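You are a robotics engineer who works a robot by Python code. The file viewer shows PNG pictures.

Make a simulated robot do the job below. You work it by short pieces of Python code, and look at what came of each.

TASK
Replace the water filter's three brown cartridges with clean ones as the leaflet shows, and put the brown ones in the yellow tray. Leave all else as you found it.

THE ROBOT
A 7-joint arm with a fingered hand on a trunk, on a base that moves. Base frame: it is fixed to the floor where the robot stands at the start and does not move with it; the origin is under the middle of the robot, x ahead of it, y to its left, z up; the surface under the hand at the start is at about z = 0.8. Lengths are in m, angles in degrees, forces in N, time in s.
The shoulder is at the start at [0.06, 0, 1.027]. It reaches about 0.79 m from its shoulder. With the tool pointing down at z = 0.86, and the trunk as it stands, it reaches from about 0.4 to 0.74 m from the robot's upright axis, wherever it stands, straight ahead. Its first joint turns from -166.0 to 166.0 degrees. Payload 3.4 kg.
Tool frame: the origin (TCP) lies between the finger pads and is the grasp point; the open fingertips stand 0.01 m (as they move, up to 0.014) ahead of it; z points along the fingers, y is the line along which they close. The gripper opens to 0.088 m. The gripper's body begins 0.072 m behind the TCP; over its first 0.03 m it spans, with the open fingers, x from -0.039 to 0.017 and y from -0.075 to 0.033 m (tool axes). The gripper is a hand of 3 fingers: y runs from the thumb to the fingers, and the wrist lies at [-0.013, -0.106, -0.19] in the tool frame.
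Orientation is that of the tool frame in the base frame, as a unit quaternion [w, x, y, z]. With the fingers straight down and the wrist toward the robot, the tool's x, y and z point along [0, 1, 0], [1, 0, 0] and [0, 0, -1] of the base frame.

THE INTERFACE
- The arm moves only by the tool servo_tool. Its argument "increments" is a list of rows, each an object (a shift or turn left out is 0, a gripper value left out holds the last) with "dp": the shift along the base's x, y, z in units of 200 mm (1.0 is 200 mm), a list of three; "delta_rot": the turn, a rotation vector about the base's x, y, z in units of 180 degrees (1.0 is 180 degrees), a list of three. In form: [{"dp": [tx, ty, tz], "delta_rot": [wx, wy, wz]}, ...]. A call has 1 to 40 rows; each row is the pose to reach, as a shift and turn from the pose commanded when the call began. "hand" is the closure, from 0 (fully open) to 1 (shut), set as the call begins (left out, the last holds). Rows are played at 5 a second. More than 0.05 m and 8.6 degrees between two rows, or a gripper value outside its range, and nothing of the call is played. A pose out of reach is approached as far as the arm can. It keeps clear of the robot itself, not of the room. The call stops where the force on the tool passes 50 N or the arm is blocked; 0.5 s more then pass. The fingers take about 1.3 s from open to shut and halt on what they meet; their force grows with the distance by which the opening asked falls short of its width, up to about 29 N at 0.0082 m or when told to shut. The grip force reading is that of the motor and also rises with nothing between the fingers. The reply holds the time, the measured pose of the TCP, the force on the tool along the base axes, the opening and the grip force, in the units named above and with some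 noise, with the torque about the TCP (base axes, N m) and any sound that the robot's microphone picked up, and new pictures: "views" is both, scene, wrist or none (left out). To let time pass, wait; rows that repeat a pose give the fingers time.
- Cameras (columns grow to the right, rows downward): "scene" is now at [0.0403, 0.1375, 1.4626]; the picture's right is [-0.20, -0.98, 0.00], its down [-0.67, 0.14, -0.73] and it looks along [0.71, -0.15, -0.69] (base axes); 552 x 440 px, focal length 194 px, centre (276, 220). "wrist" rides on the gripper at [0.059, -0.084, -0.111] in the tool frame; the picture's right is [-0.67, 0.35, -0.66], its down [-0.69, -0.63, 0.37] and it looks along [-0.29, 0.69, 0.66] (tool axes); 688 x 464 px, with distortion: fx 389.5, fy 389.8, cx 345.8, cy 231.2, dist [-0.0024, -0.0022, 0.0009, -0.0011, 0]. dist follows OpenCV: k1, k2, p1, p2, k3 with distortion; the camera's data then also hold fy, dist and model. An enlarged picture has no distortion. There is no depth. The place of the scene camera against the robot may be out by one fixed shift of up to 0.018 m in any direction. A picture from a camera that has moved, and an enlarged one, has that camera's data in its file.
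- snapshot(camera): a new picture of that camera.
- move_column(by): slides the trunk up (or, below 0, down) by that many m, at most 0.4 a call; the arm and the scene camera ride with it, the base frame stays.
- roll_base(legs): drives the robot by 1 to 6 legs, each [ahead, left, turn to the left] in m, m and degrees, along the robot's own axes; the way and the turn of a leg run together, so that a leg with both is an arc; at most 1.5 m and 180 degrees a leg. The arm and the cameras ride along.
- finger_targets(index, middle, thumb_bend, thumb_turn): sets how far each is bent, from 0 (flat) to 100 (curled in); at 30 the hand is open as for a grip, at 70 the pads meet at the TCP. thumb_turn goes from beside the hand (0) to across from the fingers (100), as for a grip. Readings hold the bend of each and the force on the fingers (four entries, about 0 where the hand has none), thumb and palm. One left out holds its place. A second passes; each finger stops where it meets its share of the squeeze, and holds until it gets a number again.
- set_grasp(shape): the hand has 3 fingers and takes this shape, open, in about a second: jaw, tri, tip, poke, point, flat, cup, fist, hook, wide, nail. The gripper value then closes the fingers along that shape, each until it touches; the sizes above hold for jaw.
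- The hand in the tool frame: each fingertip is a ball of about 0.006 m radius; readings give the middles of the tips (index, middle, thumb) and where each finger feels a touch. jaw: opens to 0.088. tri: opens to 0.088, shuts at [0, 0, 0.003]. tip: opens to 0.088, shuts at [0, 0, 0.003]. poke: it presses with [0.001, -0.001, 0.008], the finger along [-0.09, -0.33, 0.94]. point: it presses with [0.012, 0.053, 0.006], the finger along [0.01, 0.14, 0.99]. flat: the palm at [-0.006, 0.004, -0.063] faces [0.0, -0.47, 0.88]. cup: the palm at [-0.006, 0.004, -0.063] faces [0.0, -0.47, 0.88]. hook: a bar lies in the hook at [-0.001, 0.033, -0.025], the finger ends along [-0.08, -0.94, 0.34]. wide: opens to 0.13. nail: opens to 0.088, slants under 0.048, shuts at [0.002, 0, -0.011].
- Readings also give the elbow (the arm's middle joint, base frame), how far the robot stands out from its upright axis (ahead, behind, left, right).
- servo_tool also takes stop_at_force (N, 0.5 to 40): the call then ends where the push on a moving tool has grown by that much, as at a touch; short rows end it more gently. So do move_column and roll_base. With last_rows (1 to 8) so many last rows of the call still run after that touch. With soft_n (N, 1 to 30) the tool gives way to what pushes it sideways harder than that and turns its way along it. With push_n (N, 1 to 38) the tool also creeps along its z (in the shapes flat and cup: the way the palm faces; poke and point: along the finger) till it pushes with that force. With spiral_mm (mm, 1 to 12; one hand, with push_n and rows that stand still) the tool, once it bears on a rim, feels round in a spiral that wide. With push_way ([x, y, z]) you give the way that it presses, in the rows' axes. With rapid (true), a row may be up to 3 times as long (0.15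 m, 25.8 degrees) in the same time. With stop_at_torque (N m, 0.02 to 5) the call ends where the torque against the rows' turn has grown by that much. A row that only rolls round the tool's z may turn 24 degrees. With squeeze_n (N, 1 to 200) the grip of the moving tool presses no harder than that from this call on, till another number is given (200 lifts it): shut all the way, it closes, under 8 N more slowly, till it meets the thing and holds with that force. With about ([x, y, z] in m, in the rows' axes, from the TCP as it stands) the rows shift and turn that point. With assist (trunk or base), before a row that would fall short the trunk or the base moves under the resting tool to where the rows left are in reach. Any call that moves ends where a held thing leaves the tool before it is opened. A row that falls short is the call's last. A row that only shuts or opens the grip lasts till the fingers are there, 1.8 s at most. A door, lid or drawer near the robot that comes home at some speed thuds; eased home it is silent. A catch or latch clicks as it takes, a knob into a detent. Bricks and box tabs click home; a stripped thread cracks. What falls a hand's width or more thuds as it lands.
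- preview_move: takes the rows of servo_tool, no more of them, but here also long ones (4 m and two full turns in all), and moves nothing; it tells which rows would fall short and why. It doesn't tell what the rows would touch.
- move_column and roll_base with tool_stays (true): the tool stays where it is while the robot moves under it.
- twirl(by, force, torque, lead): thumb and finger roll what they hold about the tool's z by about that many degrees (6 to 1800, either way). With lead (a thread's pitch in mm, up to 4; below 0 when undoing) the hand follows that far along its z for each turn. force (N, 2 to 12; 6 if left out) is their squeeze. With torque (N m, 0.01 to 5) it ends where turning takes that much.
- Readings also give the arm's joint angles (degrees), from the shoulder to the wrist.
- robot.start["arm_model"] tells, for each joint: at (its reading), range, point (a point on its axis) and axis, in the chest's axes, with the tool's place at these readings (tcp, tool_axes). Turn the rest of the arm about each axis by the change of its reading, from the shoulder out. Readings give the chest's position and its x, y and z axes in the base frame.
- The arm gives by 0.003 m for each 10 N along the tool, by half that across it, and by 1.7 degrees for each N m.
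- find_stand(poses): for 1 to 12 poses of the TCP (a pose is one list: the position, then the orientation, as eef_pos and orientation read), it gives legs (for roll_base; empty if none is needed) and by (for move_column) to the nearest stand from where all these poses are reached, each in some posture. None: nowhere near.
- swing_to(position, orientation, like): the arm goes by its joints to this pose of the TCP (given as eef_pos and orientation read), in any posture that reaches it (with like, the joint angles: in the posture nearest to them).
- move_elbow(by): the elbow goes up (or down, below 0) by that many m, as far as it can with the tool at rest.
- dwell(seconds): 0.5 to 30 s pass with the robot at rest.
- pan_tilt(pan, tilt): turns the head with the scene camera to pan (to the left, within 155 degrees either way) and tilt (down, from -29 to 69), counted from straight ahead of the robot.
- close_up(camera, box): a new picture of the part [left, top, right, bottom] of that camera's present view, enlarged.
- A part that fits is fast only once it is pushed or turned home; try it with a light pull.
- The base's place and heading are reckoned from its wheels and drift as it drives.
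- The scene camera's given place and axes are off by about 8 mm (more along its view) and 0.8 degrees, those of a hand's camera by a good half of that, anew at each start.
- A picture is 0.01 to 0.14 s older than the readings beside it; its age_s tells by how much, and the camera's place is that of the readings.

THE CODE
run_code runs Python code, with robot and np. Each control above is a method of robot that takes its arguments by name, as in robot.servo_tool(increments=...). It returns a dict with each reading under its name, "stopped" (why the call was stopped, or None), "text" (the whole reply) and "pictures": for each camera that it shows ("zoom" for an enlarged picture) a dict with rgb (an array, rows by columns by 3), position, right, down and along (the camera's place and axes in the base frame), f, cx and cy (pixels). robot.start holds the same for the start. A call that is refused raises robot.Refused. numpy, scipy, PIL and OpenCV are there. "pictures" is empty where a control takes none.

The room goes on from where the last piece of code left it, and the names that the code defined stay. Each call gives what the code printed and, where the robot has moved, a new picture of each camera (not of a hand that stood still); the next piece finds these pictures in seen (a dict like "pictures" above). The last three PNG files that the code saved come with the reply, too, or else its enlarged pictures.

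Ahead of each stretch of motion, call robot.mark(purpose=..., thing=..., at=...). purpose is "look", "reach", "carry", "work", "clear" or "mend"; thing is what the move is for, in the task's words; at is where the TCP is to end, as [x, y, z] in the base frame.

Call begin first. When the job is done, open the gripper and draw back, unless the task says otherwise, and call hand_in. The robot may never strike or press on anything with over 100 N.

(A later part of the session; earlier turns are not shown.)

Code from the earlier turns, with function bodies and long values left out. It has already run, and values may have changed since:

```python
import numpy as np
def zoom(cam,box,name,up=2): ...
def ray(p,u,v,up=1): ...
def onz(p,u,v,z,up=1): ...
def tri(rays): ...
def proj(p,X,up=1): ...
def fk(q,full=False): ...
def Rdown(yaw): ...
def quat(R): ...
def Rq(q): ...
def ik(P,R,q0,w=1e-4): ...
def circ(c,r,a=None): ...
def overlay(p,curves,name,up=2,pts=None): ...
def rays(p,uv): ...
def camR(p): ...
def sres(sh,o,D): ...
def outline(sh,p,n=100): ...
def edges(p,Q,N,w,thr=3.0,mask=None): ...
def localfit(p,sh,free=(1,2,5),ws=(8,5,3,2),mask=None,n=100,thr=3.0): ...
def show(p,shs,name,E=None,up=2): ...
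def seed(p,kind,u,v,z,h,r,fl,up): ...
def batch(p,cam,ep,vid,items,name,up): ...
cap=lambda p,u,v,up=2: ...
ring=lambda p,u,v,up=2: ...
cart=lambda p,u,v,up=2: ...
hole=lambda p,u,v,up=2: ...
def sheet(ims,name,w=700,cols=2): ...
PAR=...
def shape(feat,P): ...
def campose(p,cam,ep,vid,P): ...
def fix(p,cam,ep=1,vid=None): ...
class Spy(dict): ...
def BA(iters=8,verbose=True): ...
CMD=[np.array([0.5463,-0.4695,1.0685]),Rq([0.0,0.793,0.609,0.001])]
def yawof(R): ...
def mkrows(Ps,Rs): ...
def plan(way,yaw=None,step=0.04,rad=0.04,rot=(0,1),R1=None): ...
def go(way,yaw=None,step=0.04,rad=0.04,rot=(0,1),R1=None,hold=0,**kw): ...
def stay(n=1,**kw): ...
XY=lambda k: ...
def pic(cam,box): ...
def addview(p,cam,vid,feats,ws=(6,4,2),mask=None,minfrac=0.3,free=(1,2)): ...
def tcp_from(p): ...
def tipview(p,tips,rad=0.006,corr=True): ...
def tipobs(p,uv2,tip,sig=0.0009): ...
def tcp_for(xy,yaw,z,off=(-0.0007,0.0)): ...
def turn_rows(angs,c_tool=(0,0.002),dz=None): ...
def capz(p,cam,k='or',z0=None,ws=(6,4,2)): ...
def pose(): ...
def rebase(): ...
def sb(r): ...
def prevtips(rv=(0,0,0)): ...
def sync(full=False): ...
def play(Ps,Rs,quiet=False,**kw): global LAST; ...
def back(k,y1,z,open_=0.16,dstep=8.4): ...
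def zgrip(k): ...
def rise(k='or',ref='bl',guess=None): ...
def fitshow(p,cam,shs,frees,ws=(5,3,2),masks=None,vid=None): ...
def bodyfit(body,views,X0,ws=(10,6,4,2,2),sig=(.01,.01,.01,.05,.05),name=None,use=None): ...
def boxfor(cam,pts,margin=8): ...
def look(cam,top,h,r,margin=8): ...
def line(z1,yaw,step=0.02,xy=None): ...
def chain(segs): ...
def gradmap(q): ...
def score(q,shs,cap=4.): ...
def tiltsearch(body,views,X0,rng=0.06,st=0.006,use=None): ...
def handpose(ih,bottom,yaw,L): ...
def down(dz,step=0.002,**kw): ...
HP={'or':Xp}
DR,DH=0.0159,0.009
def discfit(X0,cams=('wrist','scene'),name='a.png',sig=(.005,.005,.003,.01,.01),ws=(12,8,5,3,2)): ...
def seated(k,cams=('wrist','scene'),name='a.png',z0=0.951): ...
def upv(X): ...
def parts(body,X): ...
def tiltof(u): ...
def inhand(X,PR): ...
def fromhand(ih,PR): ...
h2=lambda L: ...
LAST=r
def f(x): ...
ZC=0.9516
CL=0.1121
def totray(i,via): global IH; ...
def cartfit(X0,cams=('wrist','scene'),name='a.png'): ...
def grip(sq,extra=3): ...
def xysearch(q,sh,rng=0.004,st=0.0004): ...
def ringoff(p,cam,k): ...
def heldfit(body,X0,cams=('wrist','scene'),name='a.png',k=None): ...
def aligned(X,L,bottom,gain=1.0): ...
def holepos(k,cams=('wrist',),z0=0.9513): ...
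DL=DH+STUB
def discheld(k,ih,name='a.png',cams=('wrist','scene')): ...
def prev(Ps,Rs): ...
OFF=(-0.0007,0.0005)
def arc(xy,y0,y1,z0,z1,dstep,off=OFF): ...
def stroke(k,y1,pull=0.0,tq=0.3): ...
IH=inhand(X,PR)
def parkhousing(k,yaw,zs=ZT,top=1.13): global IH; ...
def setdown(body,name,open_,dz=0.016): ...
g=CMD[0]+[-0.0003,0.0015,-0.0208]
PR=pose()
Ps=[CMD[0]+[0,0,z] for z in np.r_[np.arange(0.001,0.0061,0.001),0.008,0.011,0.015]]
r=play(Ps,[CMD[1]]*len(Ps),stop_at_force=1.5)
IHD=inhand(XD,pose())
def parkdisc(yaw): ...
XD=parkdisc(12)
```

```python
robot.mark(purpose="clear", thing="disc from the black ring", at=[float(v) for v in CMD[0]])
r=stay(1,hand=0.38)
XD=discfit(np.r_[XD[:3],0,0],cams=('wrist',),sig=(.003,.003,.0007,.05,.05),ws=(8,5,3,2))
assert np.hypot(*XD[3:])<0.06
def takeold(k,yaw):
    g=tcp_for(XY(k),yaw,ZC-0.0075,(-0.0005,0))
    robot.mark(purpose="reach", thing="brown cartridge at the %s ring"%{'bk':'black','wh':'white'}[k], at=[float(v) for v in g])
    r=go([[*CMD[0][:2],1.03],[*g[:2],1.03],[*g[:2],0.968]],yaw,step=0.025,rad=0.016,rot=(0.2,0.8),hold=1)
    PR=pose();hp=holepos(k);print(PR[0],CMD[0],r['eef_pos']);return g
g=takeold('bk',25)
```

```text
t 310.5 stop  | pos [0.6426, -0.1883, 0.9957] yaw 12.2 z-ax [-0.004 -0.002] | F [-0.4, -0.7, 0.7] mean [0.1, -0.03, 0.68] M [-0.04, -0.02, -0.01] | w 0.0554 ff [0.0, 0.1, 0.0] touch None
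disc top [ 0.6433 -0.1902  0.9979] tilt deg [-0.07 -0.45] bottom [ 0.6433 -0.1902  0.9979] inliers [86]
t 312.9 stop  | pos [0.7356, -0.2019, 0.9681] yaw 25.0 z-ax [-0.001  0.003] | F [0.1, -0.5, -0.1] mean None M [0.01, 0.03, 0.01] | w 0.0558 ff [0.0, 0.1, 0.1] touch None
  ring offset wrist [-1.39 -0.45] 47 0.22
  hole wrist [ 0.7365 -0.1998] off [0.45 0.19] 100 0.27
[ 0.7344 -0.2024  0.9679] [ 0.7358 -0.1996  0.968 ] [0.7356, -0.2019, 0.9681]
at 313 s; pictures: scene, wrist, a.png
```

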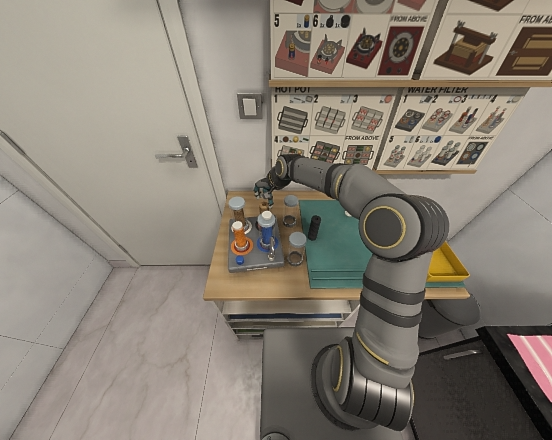

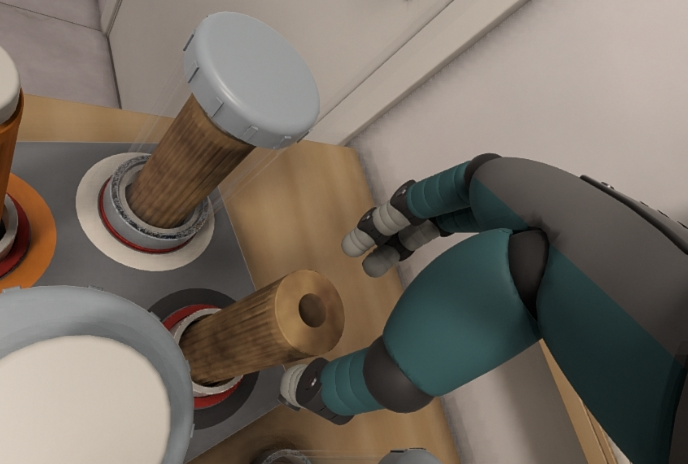

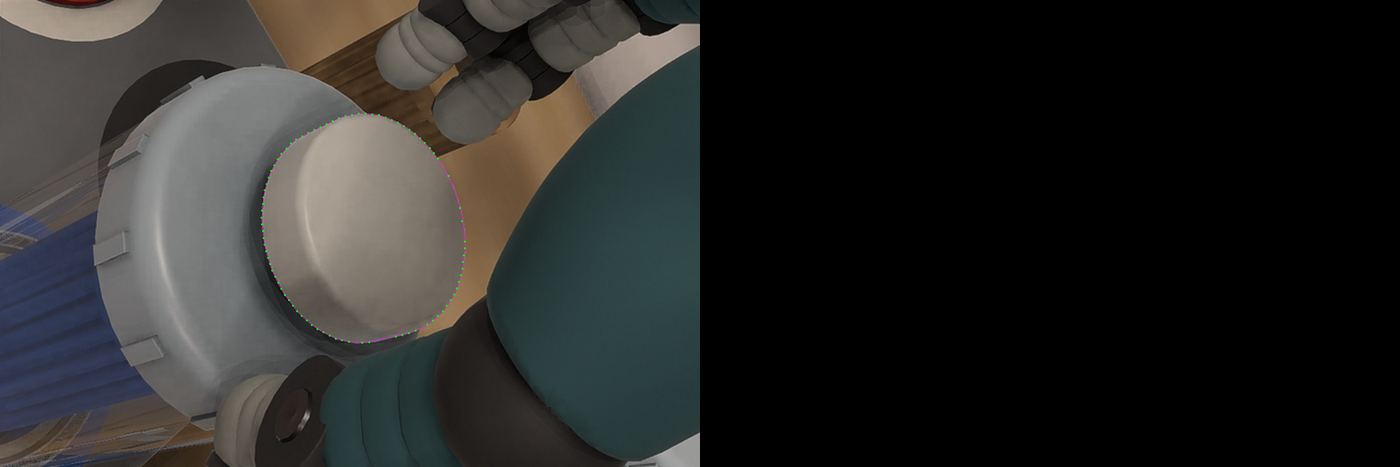

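```python
r=go([g+[0,0.0015,0]],step=0.012)
r=grip(18)
robot.mark(purpose="work", thing="brown cartridge at the black ring", at=[float(g[0]),float(g[1]),float(g[2]+0.03)])
Ps=[CMD[0]+[0,0,z] for z in np.r_[np.arange(0.001,0.0061,0.001),0.008,0.012,0.016,0.02,0.025,0.03]]
r=play(Ps,[CMD[1]]*len(Ps),stop_at_force=2.5)
PR=pose();X=heldfit('cart',[PR[0][0],PR[0][1],PR[0][2]+0.008,0,0],cams=('wrist',),name='a.png');IH=inhand(X,PR);print(IH)
```

```text
t 314.1 stop  | pos [0.7361, -0.1989, 0.9439] yaw 25.0 z-ax [-0.001  0.003] | F [-1.1, -0.8, -0.1] mean None M [0.01, 0.04, -0.04] | w 0.0558 ff [0.0, 0.1, 0.1] touch None
t 316.0 stop  | pos [0.736, -0.199, 0.9435] yaw 25.0 z-ax [-0.001  0.003] | F [0.1, 0.5, -0.1] mean [0.14, 0.21, -0.03] M [-0.02, -0.02, -0.05] | w 0.0254 ff [11.9, 4.7, 17.1] touch [[0.0053, 0.0159, 0.0037], [-0.0079, 0.0138, 0.0032], [0.0003, -0.0183, 0.002]]
t 318.9 stop  | pos [0.7364, -0.1982, 0.974] yaw 25.0 z-ax [-0.001  0.003] | F [0.3, 0.3, -0.6] mean None M [0.0, 0.0, -0.03] | w 0.0246 ff [11.9, 4.8, 17.2] touch [[0.0057, 0.0156, 0.0035], [-0.0078, 0.0144, 0.0034], [0.0001, -0.0172, 0.0022]]
cart top [ 0.7354 -0.1984  0.9816] tilt deg [-0.97  0.56] bottom [ 0.7373 -0.1995  0.8695] inliers [76, 78]
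(array([ 0.001 , -0.0004, -0.0085]), array([ 0.0191, -0.0129, -0.9997]))
at 319 s; pictures: scene, wrist, a.png
```

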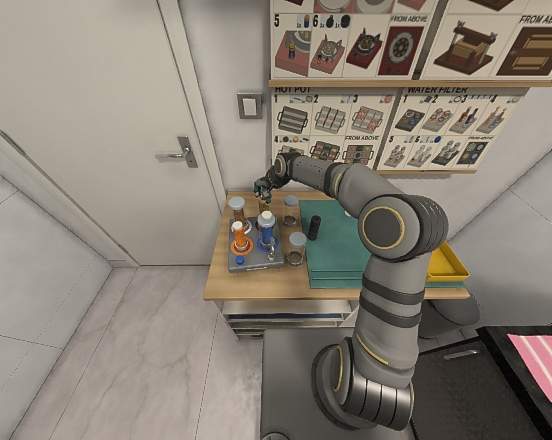

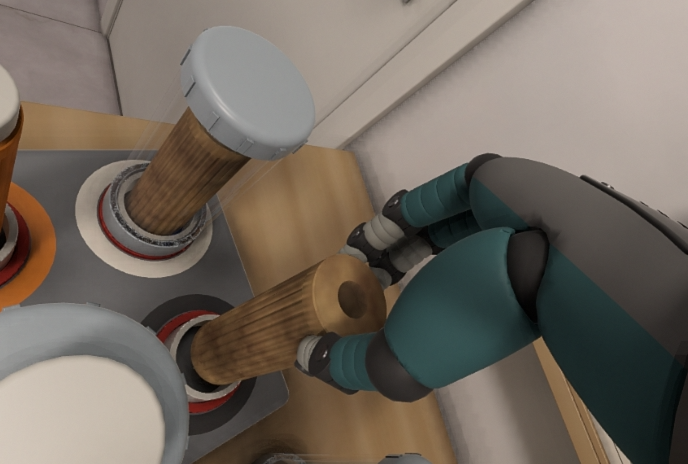

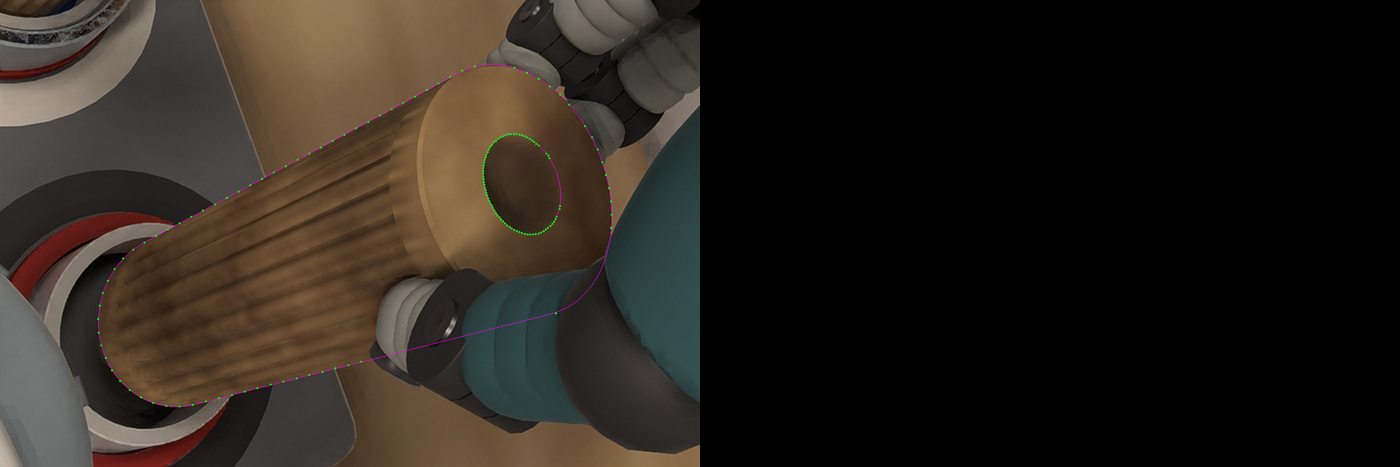

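```python
totray(1,[[*CMD[0][:2],1.09],[0.56,-0.54,1.08]])
XO={1:setdown('cart',"brown cartridge in the yellow tray",0.38,dz=0.018)}
n=XY('nbk');g=tcp_for(n,-12,0.9140,(-0.0005,0))
robot.mark(purpose="reach", thing="clean black cartridge", at=[float(v) for v in g])
r=go([[*CMD[0][:2],0.985],[*g[:2],0.985],[*g[:2],0.942]],-12,step=0.04,rad=0.025,rot=(0.1,0.9),hold=1)
X=cartfit([*n,0.9216,0,0],cams=('wrist',),name='b.png');PR=pose();print(PR[0],CMD[0])
```

```text
23 every row is in reach
fingertips at the last pose, as now bent (base frame): [[0.457, -0.775, 0.924], [0.443, -0.78, 0.924], [0.434, -0.742, 0.926]]
t 324.5 stop  | pos [0.4431, -0.7603, 0.9268] yaw -62.0 z-ax [0.016 0.027] | F [-0.6, -0.7, -1.3] mean None M [0.01, -0.01, 0.0] | w 0.0243 ff [12.2, 5.7, 17.5] touch [[0.0057, 0.0155, 0.0032], [-0.0072, 0.0143, 0.003], [0.0003, -0.0183, 0.0019]]
cart top [ 0.443  -0.7619  0.9348] tilt deg [-1.12 -1.34] bottom [ 0.4452 -0.7593  0.8227] inliers [77, 97]
(array([ 0.0011, -0.0002, -0.0085]), array([-0.0033, -0.0042, -1.    ]))
t 326.5 stop stopped in row 8: the force on the tool changed by as much as was aske | pos [0.4423, -0.7611, 0.917] yaw -62.0 z-ax [0.016 0.027] | F [0.5, 0.2, -0.6] mean None M [0.03, -0.01, 0.01] | w 0.0242 ff [12.5, 5.6, 17.8] touch [[0.005, 0.0162, 0.003], [-0.0068, 0.0134, 0.0021], [-0.0003, -0.0175, 0.0017]]
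rest [ 0.4433 -0.7604  0.9258 -0.0202 -0.0242]
t 328.1 stop  | pos [0.4428, -0.7606, 0.9165] yaw -62.0 z-ax [0.016 0.027] | F [0.0, -0.4, 0.5] mean [0.18, 0.24, -0.16] M [0.02, -0.04, 0.04] | w 0.0567 ff [0.0, 0.0, 0.1] touch None
cart top [ 0.4454 -0.7583  0.9256] tilt deg [-0.03 -0.19] bottom [ 0.4454 -0.758   0.8135] inliers [96, 99]
t 332.5 stop  | pos [0.6431, -0.3719, 0.941] yaw -11.9 z-ax [0.002 0.004] | F [0.4, -0.4, 0.4] mean None M [0.02, -0.02, -0.02] | w 0.0567 ff [0.0, 0.0, 0.0] touch None
cart top [ 0.6439 -0.3735  0.9221] tilt deg [ 0.01 -0.02] bottom [ 0.6439 -0.3735  0.81  ] inliers [94, 84]
[ 0.6427 -0.3727  0.9418] [ 0.6441 -0.3732  0.942 ]
at 332 s; pictures: scene, wrist, a.png, b.png
```

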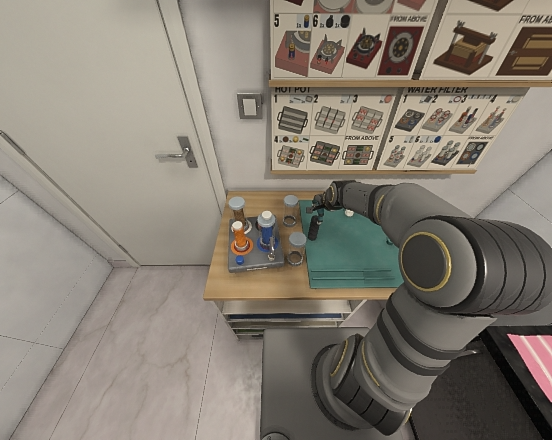

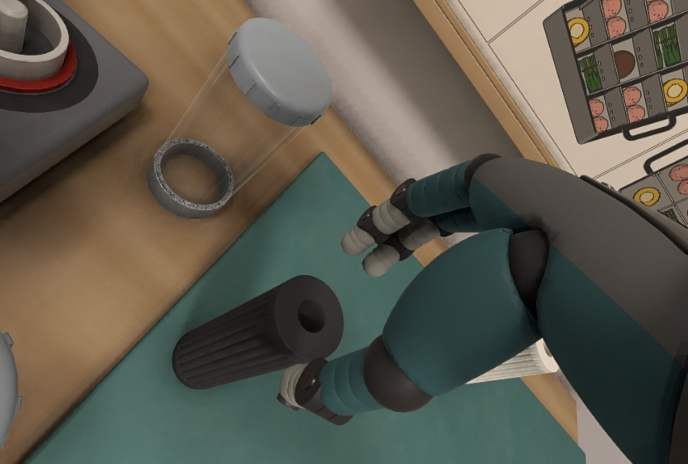

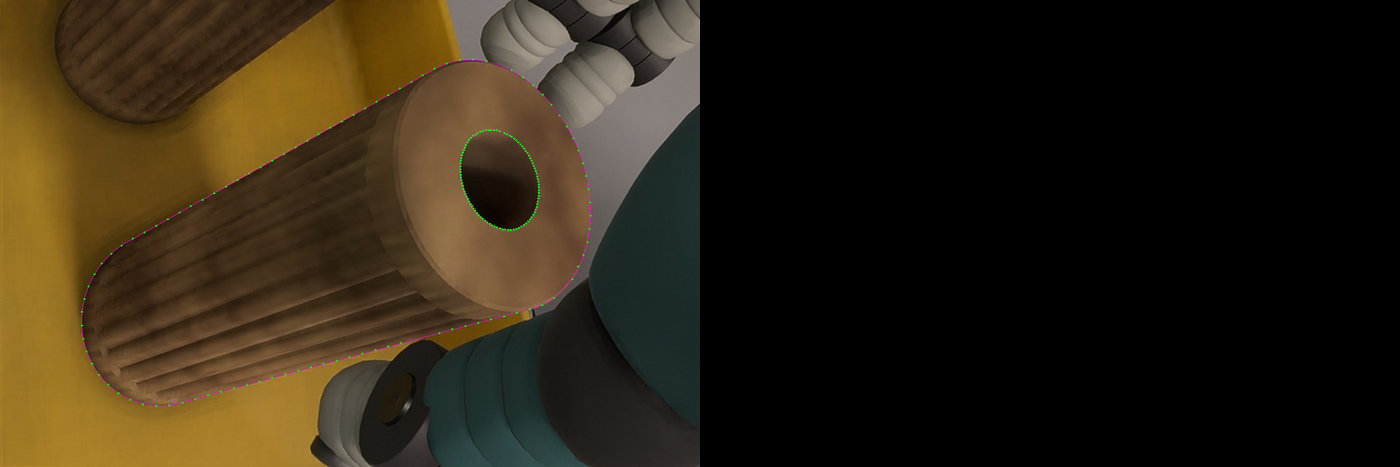

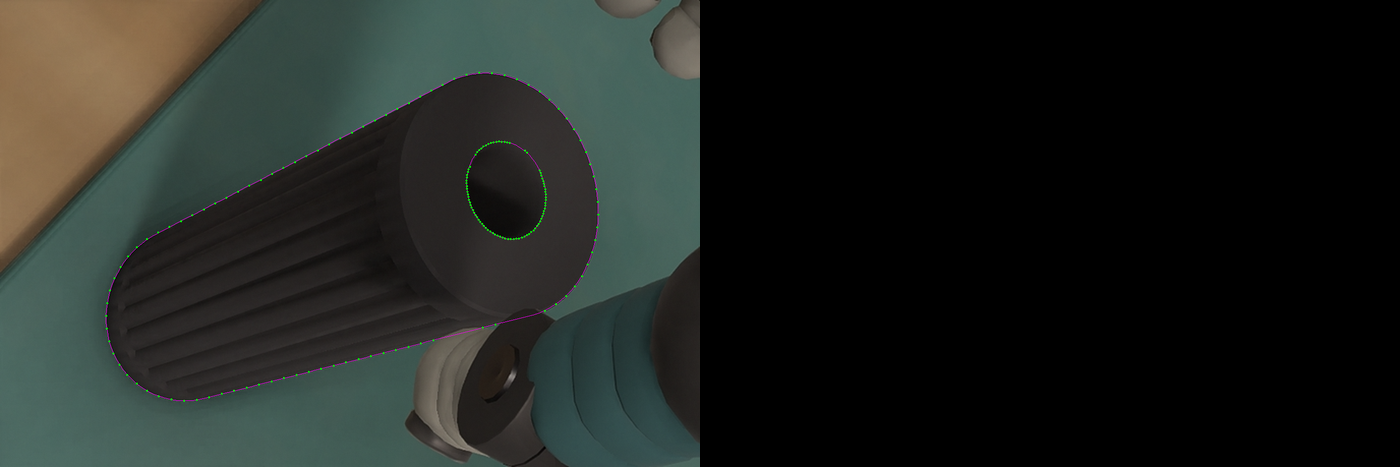

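```python
def tosocket(k,yaw,name,top):
    global IH
    PR=pose();X=heldfit('cart',[PR[0][0],PR[0][1],0.922,0,0],cams=('wrist',),name=None);IH=(inhand(X,PR)[0],np.array([0.004,-0.003,-1.]));print(inhand(X,PR))
    P1,R1=handpose(IH,[*XY(k),0.877],yaw,CL)
    robot.mark(purpose="carry", thing=name, at=[float(P1[0]),float(P1[1]),0.944])
    Ps,Rs=plan([[*CMD[0][:2],top],[*P1[:2],top],P1],R1=R1,step=0.035,rad=0.03,rot=(0.2,0.75))
    t=prev(Ps,Rs);print(len(Ps),t);assert t.startswith('every')
    r=play(Ps+Ps[-1:]*2,Rs+Rs[-1:]*2)
    PR=pose();X=heldfit('cart',fromhand(IH,PR),name='a.png',k=k,cams=('wrist',));IH=inhand(X,PR);print(IH,XY(k));return X
r=go([g+[0.0006,-0.0008,0]],step=0.012)
r=grip(18)
X=tosocket('bk',12,"clean black cartridge",1.07)
```

```text
t 333.8 stop  | pos [0.6436, -0.3744, 0.9141] yaw -11.8 z-ax [0.004 0.008] | F [-2.0, -0.2, -1.4] mean None M [-0.02, -0.02, 0.0] | w 0.0567 ff [0.1, 0.0, 0.0] touch None
t 335.8 stop  | pos [0.6441, -0.3731, 0.9133] yaw -11.8 z-ax [0.001 0.006] | F [0.5, -0.5, 0.0] mean [-0.01, -0.04, 0.01] M [0.02, 0.0, 0.0] | w 0.0249 ff [11.7, 6.3, 17.5] touch [[0.0041, 0.0151, 0.0029], [-0.0083, 0.0139, 0.002], [0.0015, -0.0183, 0.0029]]
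cart top [ 0.6421 -0.373   0.9215] tilt deg [-0.58  0.78] bottom [ 0.6432 -0.3746  0.8094] inliers [78, 94]
(array([ 0.0007, -0.0011, -0.0085]), array([ 0.0178, -0.0143, -0.9997]))
14 every row is in reach
t 339.2 stop  | pos [0.7378, -0.2002, 0.9807] yaw 12.0 z-ax [-0.003  0.005] | F [0.0, 0.3, -0.8] mean [0.11, -0.26, -0.8] M [0.02, -0.02, -0.01] | w 0.024 ff [11.7, 6.2, 17.2] touch [[0.005, 0.0155, 0.003], [-0.0076, 0.0136, 0.0036], [0.0008, -0.0184, 0.0029]]
  ring offset wrist [ 1.18 -0.27] 53 0.45
cart top [ 0.7363 -0.1997  0.989 ] tilt deg [0.36 0.02] bottom [ 0.7356 -0.1997  0.8769] inliers [76, 59]
(array([ 0.0018, -0.0015, -0.0083]), array([ 0.0068,  0.0016, -1.    ])) [ 0.736 -0.2  ]
at 339 s; pictures: scene, wrist, a.png
```

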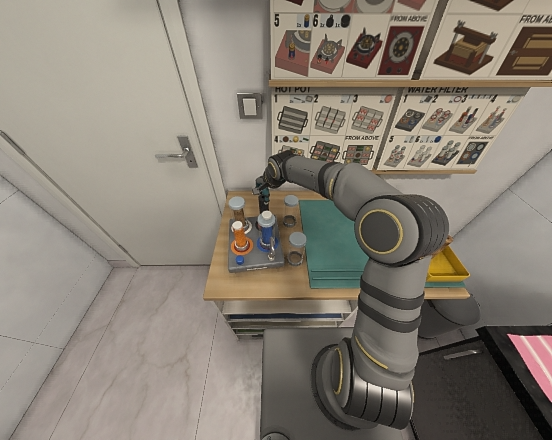

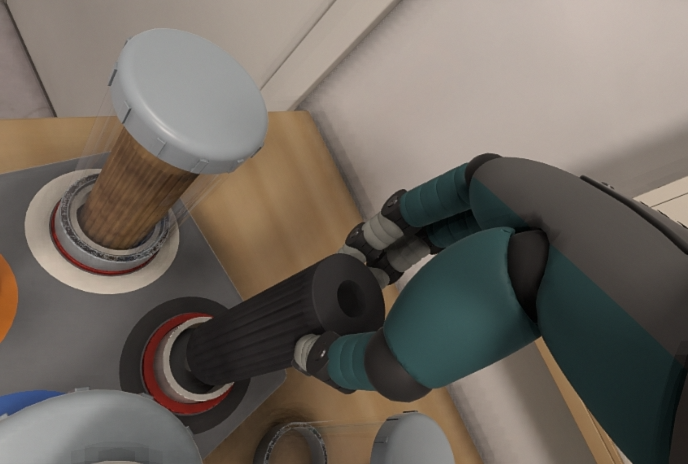

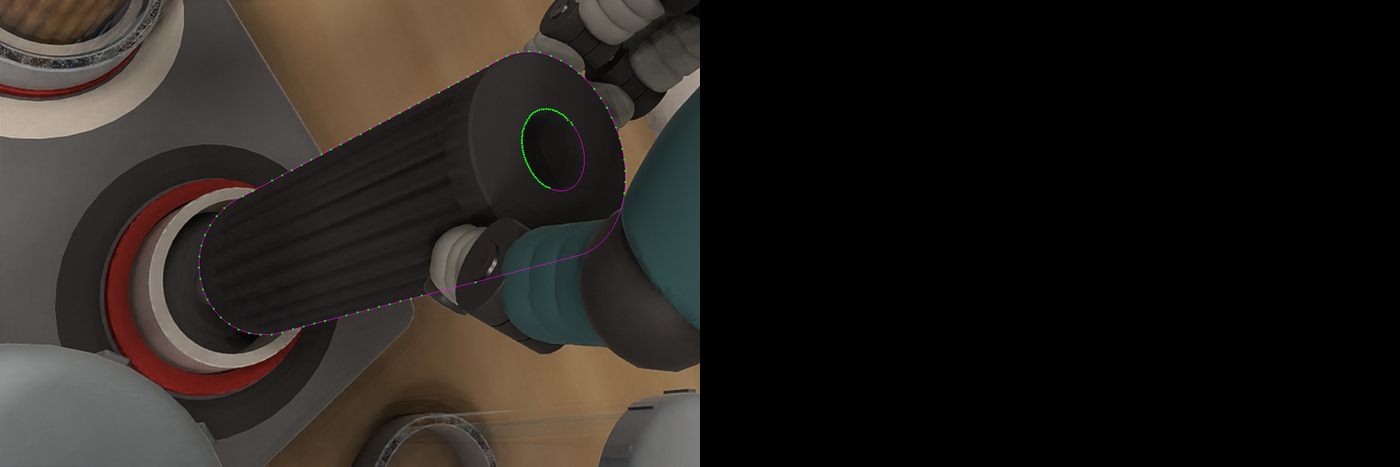

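```python
def insertcart(k,X,name):
    P1,R1=aligned(X,CL,[*XY(k),0.872],gain=1.0 if np.hypot(*X[3:])>0.01 else 0)
    Ps=[P1-[0,0,d] for d in np.r_[0,np.arange(0.002,0.0121,0.002),np.arange(0.015,0.0331,0.003),0.035,0.037,0.039,0.041]]
    r=play(Ps,[R1]*len(Ps),stop_at_force=6)
    Xs=fromhand(IH,pose());print(Xs)
    if r['stopped'] and Xs[2]<0.9535:
        robot.mark(purpose="clear", thing=name, at=[float(v) for v in CMD[0]])
        r=stay(1,hand=0.40);holepos(k)
        return True
print(insertcart('bk',X,"clean black cartridge"))
```

```text
t 343.2 stop stopped in row 17: the force on the tool changed by as much as was ask | pos [0.738, -0.2016, 0.9433] yaw 12.0 z-ax [-0.003  0.005] | F [-0.3, -0.5, 1.6] mean None M [0.0, 0.05, 0.01] | w 0.024 ff [11.7, 6.6, 17.8] touch [[0.0051, 0.0163, 0.0026], [-0.0069, 0.0143, 0.0027], [0.0018, -0.0174, 0.0026]]
[ 0.7366 -0.2005  0.9516  0.0051  0.0026]
t 344.5 stop  | pos [0.7379, -0.2019, 0.9428] yaw 12.0 z-ax [-0.003  0.005] | F [-0.2, 0.5, -0.1] mean [-0.12, 0.05, 0.68] M [-0.01, -0.04, 0.02] | w 0.0533 ff [0.1, 0.0, 0.1] touch None
  ring offset wrist [ 0.57 -0.26] 50 0.42
  hole wrist [ 0.7368 -0.2008] off [ 0.79 -0.83] 89 0.25
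True
at 345 s; pictures: scene, wrist, 828_zoom.png
```

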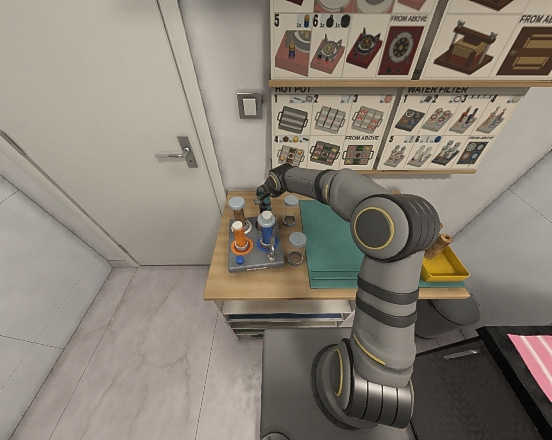

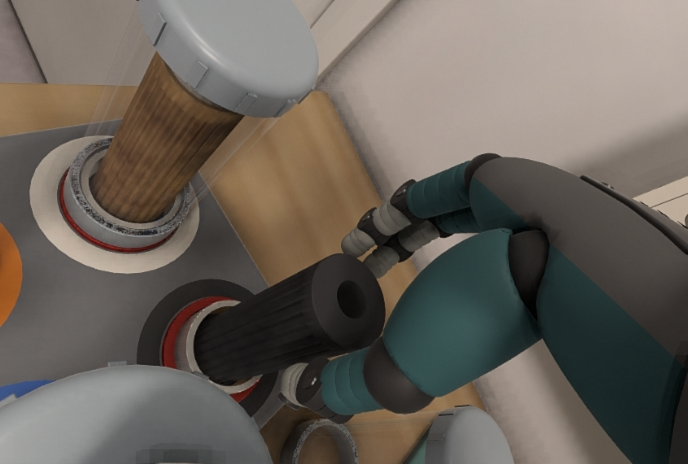

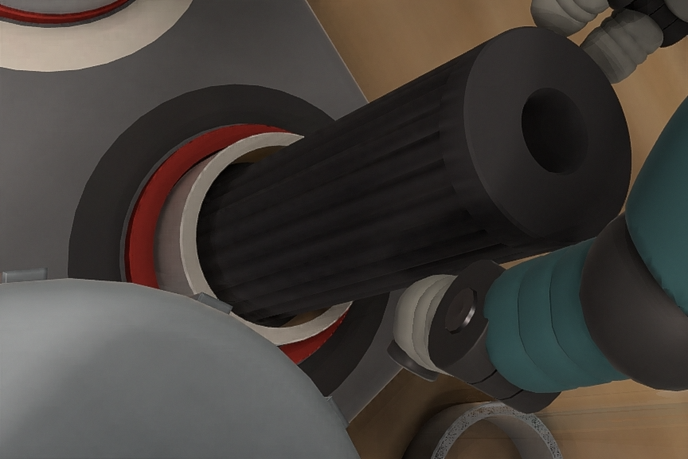

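```python
def fetchdisc(dxy,yaw,cname):
    global IHD
    g=tcp_for(dxy,yaw,0.997,(0,0))
    robot.mark(purpose="reach", thing="disc from the %s ring"%cname, at=[float(v) for v in g])
    r=go([[*CMD[0][:2],1.03],[*g[:2],1.03],[*g[:2],1.014]],yaw,step=0.025,rad=0.016,rot=(0.3,0.9),hold=1)
    PR=pose();X=discfit([*dxy,0.998,0,0],cams=('wrist',),name=None,sig=(.005,.005,.0005,.01,.01));e=X[:3]-PR[0];print('disc - tcp',e)
    assert np.hypot(*e[:2])<0.004 and abs(e[2]+0.016)<0.003
    r=go([CMD[0]+[e[0]*.7,e[1]*.7,e[2]-0.001]],step=0.008,hand=0.5,hold=1)
    r=stay(8,hand=1.0,squeeze_n=5)
    PR=pose();X=discfit([*X[:2],0.9976,0,0],cams=('wrist',),name='a.png',sig=(.003,.003,.0005,.05,.05),ws=(8,5,3,2));IHD=inhand(X,PR);print(IHD)
def todisc(k,yaw,cname):
    hp=holepos(k,('wrist',),z0=0.9516)
    P1,R1=handpose((IHD[0],np.array([0,0,-1.])),[*hp,0.9516+0.006],yaw,DL)
    robot.mark(purpose="carry", thing="disc onto the clean %s cartridge"%cname, at=[float(P1[0]),float(P1[1]),float(P1[2]-0.015)])
    r=go([[*CMD[0][:2],1.02],[*P1[:2],1.02],P1],R1=R1,step=0.02,rad=0.012,rot=(0.1,0.8),hold=2)
    X=discheld(k,IHD,name='b.png',cams=('wrist',));return hp,X
fetchdisc(XD[:2],12,'black')
```

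```text
t 347.0 stop  | pos [0.6424, -0.1901, 1.0156] yaw 11.9 z-ax [0.003 0.003] | F [-0.1, 0.4, 0.5] mean None M [-0.02, 0.0, -0.02] | w 0.0533 ff [0.0, 0.0, 0.0] touch None
disc top [ 0.6428 -0.1883  0.9984] tilt deg [-0.08 -0.07] bottom [ 0.6428 -0.1883  0.9984] inliers [100]
disc - tcp [ 0.0002  0.0022 -0.0165]
t 348.5 stop  | pos [0.6436, -0.1893, 0.9967] yaw 11.9 z-ax [0.003 0.003] | F [-0.2, 0.1, -1.0] mean None M [-0.03, -0.01, 0.01] | w 0.0426 ff [0.0, 0.0, 0.0] touch None
t 350.8 stop  | pos [0.6436, -0.1892, 0.9968] yaw 11.9 z-ax [-0.     0.003] | F [0.4, -0.3, 0.9] mean [-0.06, 0.02, 0.18] M [0.01, 0.02, -0.02] | w 0.025 ff [3.9, 1.0, 4.5] touch [[0.0032, 0.0145, 0.0042], [-0.0074, 0.0125, 0.0043], [-0.0013, -0.0173, 0.0033]]
disc top [ 0.6407 -0.1888  0.9997] tilt deg [-8.18  0.69] bottom [ 0.6407 -0.1888  0.9997] inliers [44]
(array([ 0.0012, -0.0032, -0.0019]), array([ 0.0434, -0.1353, -0.9899]))
at 351 s; pictures: scene, wrist, a.png
```

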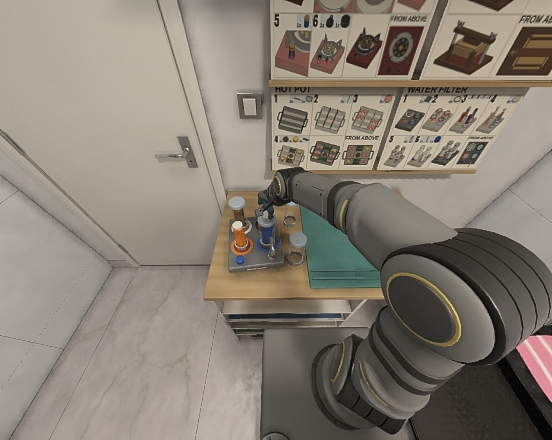

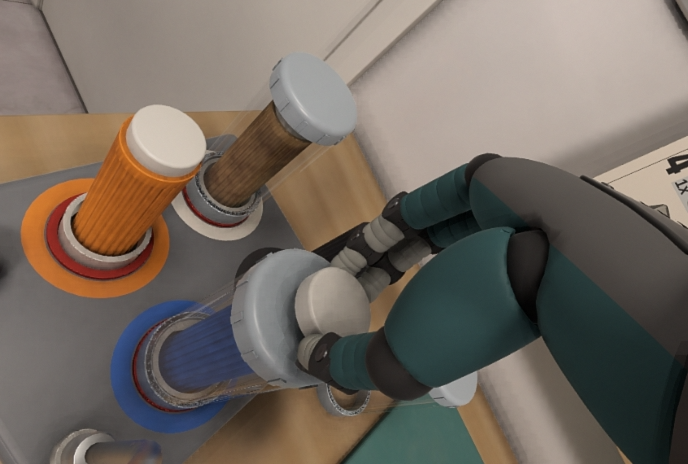

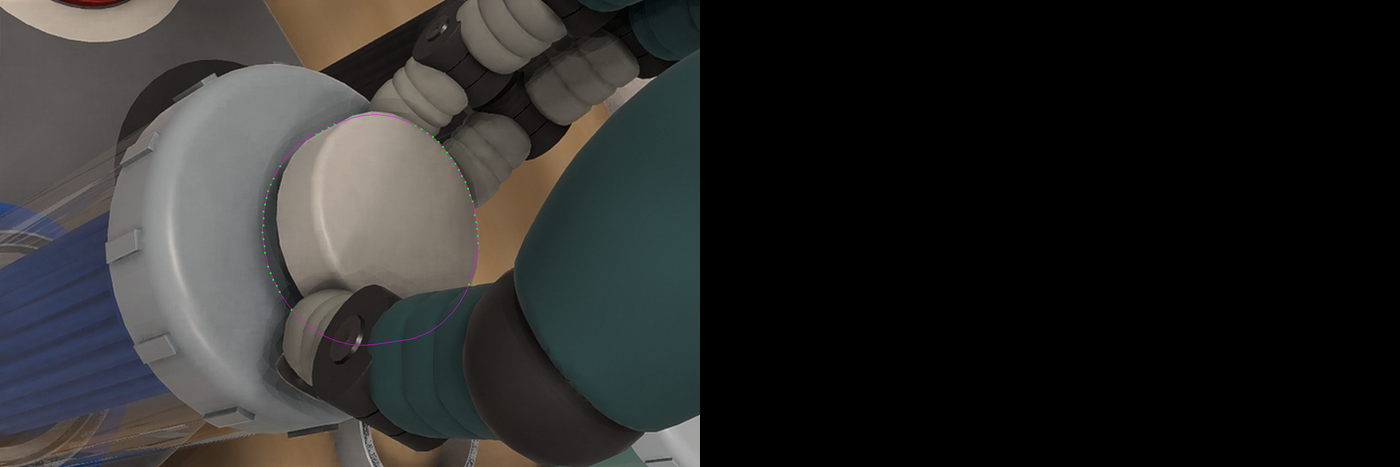

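```python
def discfit(X0,cams=('wrist',),name='a.png',sig=(.003,.003,.0005,.05,.05),ws=(4,3,2)):
    X0=np.array(X0,float);vs=[(look(c,X0,DH,.03),c) for c in cams];q=fix(*vs[0]);best=(-1,None)
    for dx in np.arange(-.004,.0041,.0004):
        for dy in np.arange(-.004,.0041,.0004):
            X1=X0+[dx,dy,0,0,0];sc=score(q,parts('disc',X1),cap=20)
            if sc>best[0]: best=(sc,X1)
    return bodyfit('disc',vs,best[1],ws=(4,3,2),sig=sig,name=name)
PR=pose();X=discfit([0.643,-0.189,0.9978,0,0]);IHD=inhand(X,PR);print(IHD)
assert np.hypot(*X[3:])<0.07
hp,XD=todisc('bk',12,'black');print(hp)
```

```text
disc top [ 0.644  -0.1895  0.9988] tilt deg [0.89 0.55] bottom [ 0.644  -0.1895  0.9988] inliers [65]
(array([-0.0001, -0.0001, -0.001 ]), array([ 0.0084,  0.0186, -0.9998]))
  ring offset wrist [1.6  0.09] 35 0.26
  hole wrist [ 0.7385 -0.1974] off [2.51 2.59] 33 0.53
t 353.3 stop  | pos [0.7395, -0.1975, 0.9756] yaw 11.9 z-ax [-0.     0.003] | F [0.3, -0.4, -0.2] mean [0.12, 0.0, 0.13] M [-0.02, -0.02, 0.02] | w 0.0236 ff [3.8, 1.3, 5.1] touch [[0.0036, 0.014, 0.0046], [-0.0084, 0.0133, 0.0029], [0.0001, -0.0163, 0.0029]]
  ring offset wrist [ 0.88 -0.61] 62 0.12
disc top [ 0.7378 -0.1977  0.9759] tilt deg [1.06 2.54] bottom [ 0.7378 -0.1977  0.9759] inliers [66]
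  stub end [ 0.7375 -0.1985  0.9573]
[ 0.7385 -0.1974]
at 353 s; pictures: scene, wrist, a.png, b.png
```

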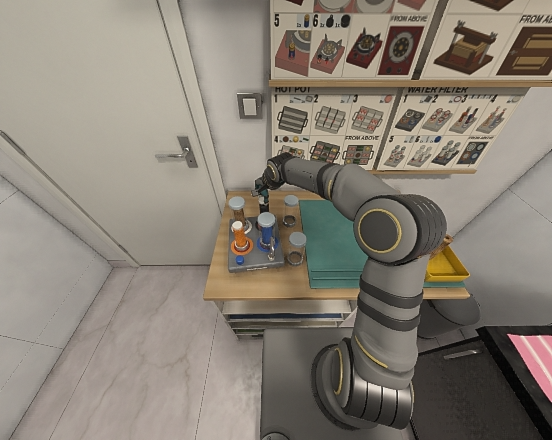

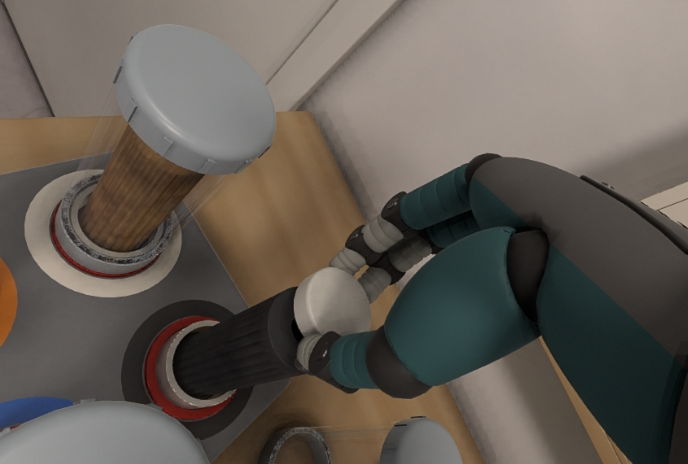

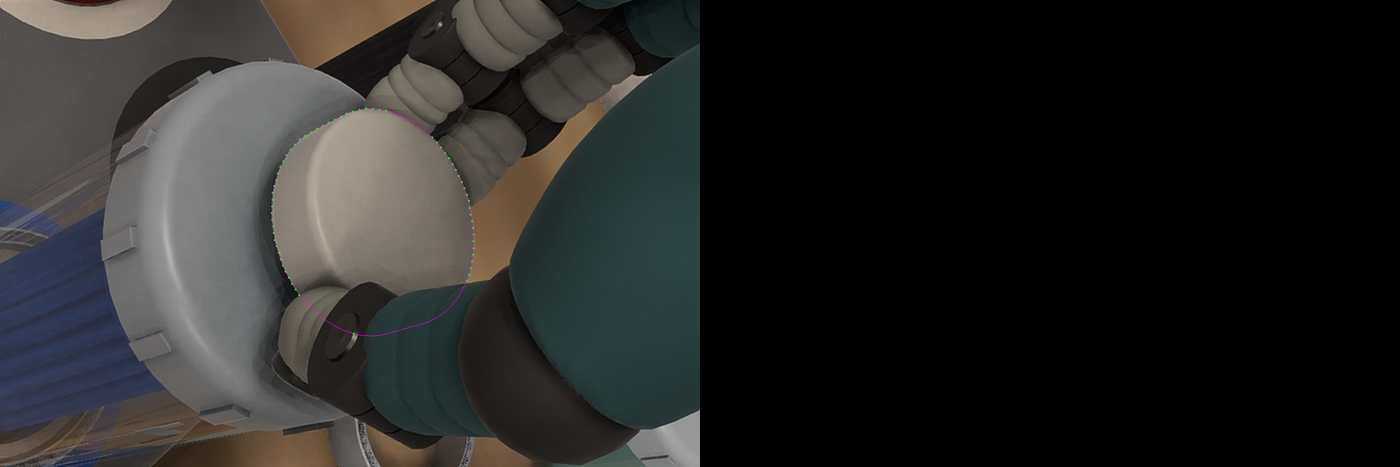

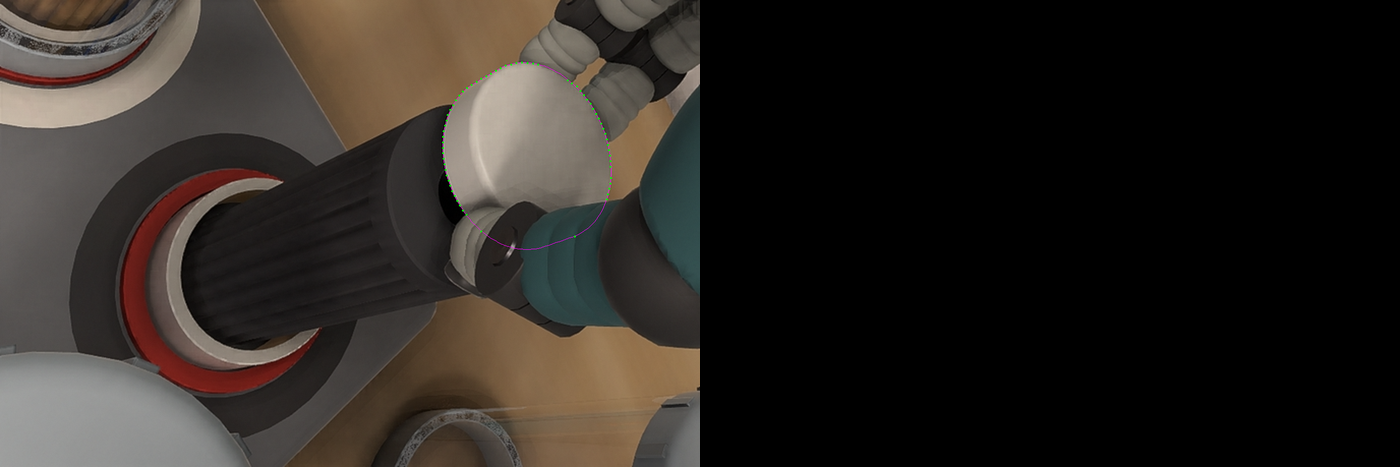

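```python
def insertdisc(k,hp,XD,cname):
    e=np.r_[hp,0.9545]-(XD[:3]-DL*upv(XD))
    if np.hypot(*e[:2])>0.0008:
        r=play([CMD[0]+e]*3,[CMD[1]]*3)
        XD=discheld(k,IHD,cams=('wrist',),name=None);e=np.r_[hp,0.9545]-(XD[:3]-DL*upv(XD));print('err',e)
        assert np.hypot(*e[:2])<0.0018
    dz=XD[2]-0.9605+0.0025
    Ps=[CMD[0]+[e[0]*.6,e[1]*.6,-z] for z in np.linspace(0.001,dz,int(dz/0.0012))]
    r=play(Ps,[CMD[1]]*len(Ps),stop_at_force=2.0)
    XD=discheld(k,IHD,cams=('wrist',),name=None)
    if XD[2]<0.9625:
        robot.mark(purpose="clear", thing="disc on the clean %s cartridge"%cname, at=[float(v) for v in CMD[0]])
        r=stay(1,hand=0.42)
        return discheld(k,inhand(np.r_[XY(k),0.9605,0,0],pose()),cams=('wrist',))
XD=insertdisc('bk',XY('bk')+[0.0003,-0.0003],XD,'black')
```

```text
t 354.0 stop  | pos [0.739, -0.1991, 0.972] yaw 11.9 z-ax [-0.     0.003] | F [0.1, -0.1, -0.8] mean [-0.07, -0.44, 0.19] M [0.02, -0.03, 0.01] | w 0.0236 ff [3.8, 1.2, 5.1] touch [[0.0041, 0.014, 0.0035], [-0.008, 0.0126, 0.003], [0.0, -0.0158, 0.0026]]
  ring offset wrist [-1.33 -0.14] 59 0.21
disc top [ 0.737  -0.1993  0.973 ] tilt deg [0.96 2.81] bottom [ 0.737  -0.1993  0.973 ] inliers [64]
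  stub end [ 0.7367 -0.2002  0.9545]
err [-0.0004 -0.0001  0.    ]
t 357.2 stop stopped in row 12: the force on the tool changed by as much as was ask | pos [0.7384, -0.1987, 0.9589] yaw 11.9 z-ax [0.003 0.003] | F [-0.2, 0.1, 1.4] mean None M [-0.01, -0.01, 0.03] | w 0.0238 ff [5.3, 1.1, 5.4] touch [[0.0041, 0.0139, 0.0038], [-0.0071, 0.0134, 0.0051], [-0.0006, -0.0169, 0.0036]]
  ring offset wrist [ 0.33 -0.19] 54 0.37
disc top [ 0.7361 -0.2005  0.9597] tilt deg [0.5  0.65] bottom [ 0.7361 -0.2005  0.9597] inliers [65]
  stub end [ 0.736  -0.2007  0.9411]
t 358.5 stop  | pos [0.7384, -0.2001, 0.96] yaw 11.9 z-ax [-0.     0.003] | F [-0.1, -0.4, -0.4] mean [0.25, -0.15, 0.67] M [0.0, -0.02, -0.02] | w 0.052 ff [0.0, 0.1, 0.1] touch None
  ring offset wrist [0.66 0.17] 55 0.2
disc top [ 0.7358 -0.2006  0.9602] tilt deg [ 0.08 -0.08] bottom [ 0.7358 -0.2006  0.9602] inliers [98]
  stub end [ 0.7358 -0.2006  0.9416]
at 359 s; pictures: scene, wrist, a.png
```

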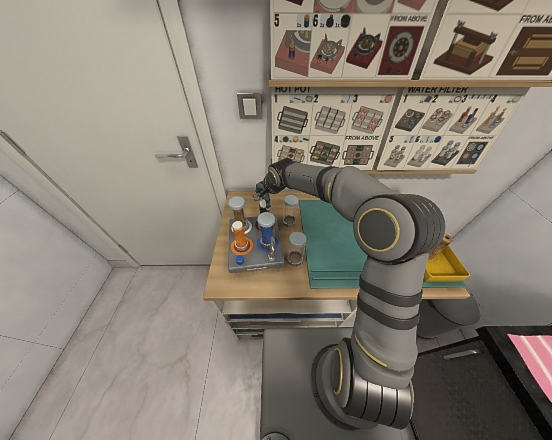

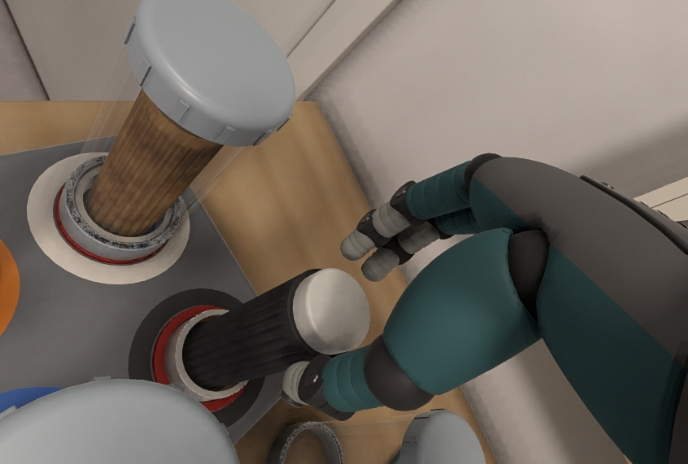

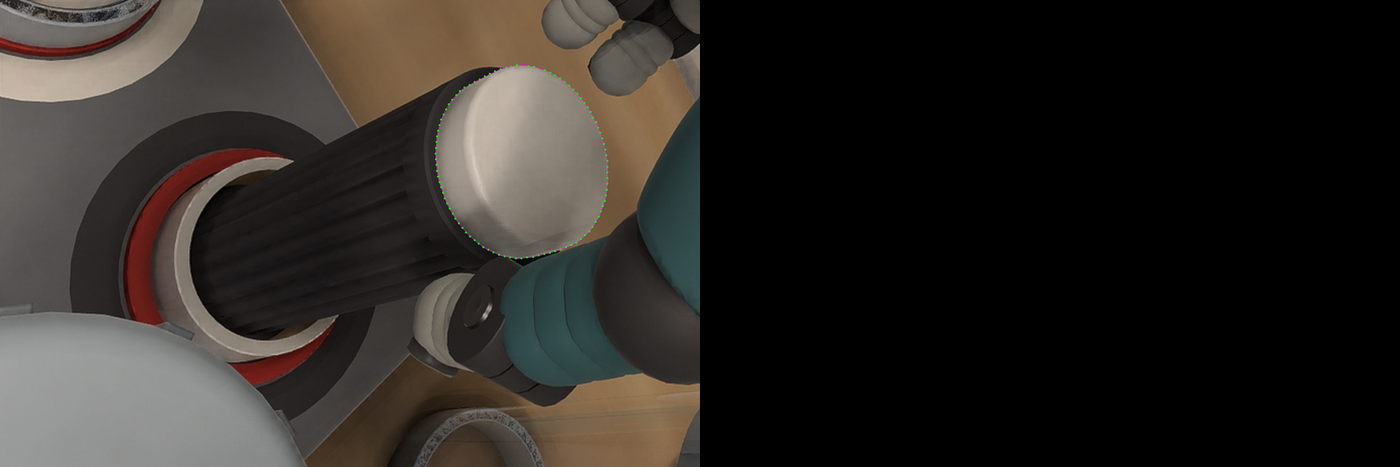

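```python
k='wh'
for lo,hi in ((-55,78),(-62,82),(-66,86)):
    g=tcp_for(XY(k),lo,zgrip(k),OFF)
    Ps,Rs=chain([lambda:plan([[*CMD[0][:2],1.012],[*g[:2],1.012],g],lo,step=0.04,rad=0.012,rot=(0.15,0.85)),lambda:arc(XY(k),lo,hi,g[2],g[2]+.012,15),lambda:arc(XY(k),hi,lo,g[2]+.012,g[2]+.012,15)])
    print(lo,hi,len(Ps),prev(Ps,Rs))
Ch=np.array(LAST['chest axes']).T;Cp=np.array(LAST['chest position'])
for y,z in ((-62,.973),(-62,1.012),(82,.985),(50,1.13),(20,1.13)):
    q,e=ik(Ch.T@(tcp_for(XY(k),y,z)-Cp),Ch.T@Rdown(y),np.array(LAST['joint angles']));print(y,z,np.round(q),round(e,4))
```

```text
-55 78 34 every row is in reach
-62 82 38 every row is in reach
-66 86 40 every row is in reach
-62 0.973 [-37.  54.  12.  40. -47.  88.  94.] 0.0
-62 1.012 [-38.  57.  13.  28. -48.  95.  87.] 0.0
82 0.985 [ -3.  64.  58.  35. -16.  79. -66.] 0.0
50 1.13 [-11.  50.  50.  24. -19.  81. -32.] 0.0
20 1.13 [ -7.  36.  42.  49. -26.  65.   4.] 0.0
at 359 s; pictures: scene, wrist
```

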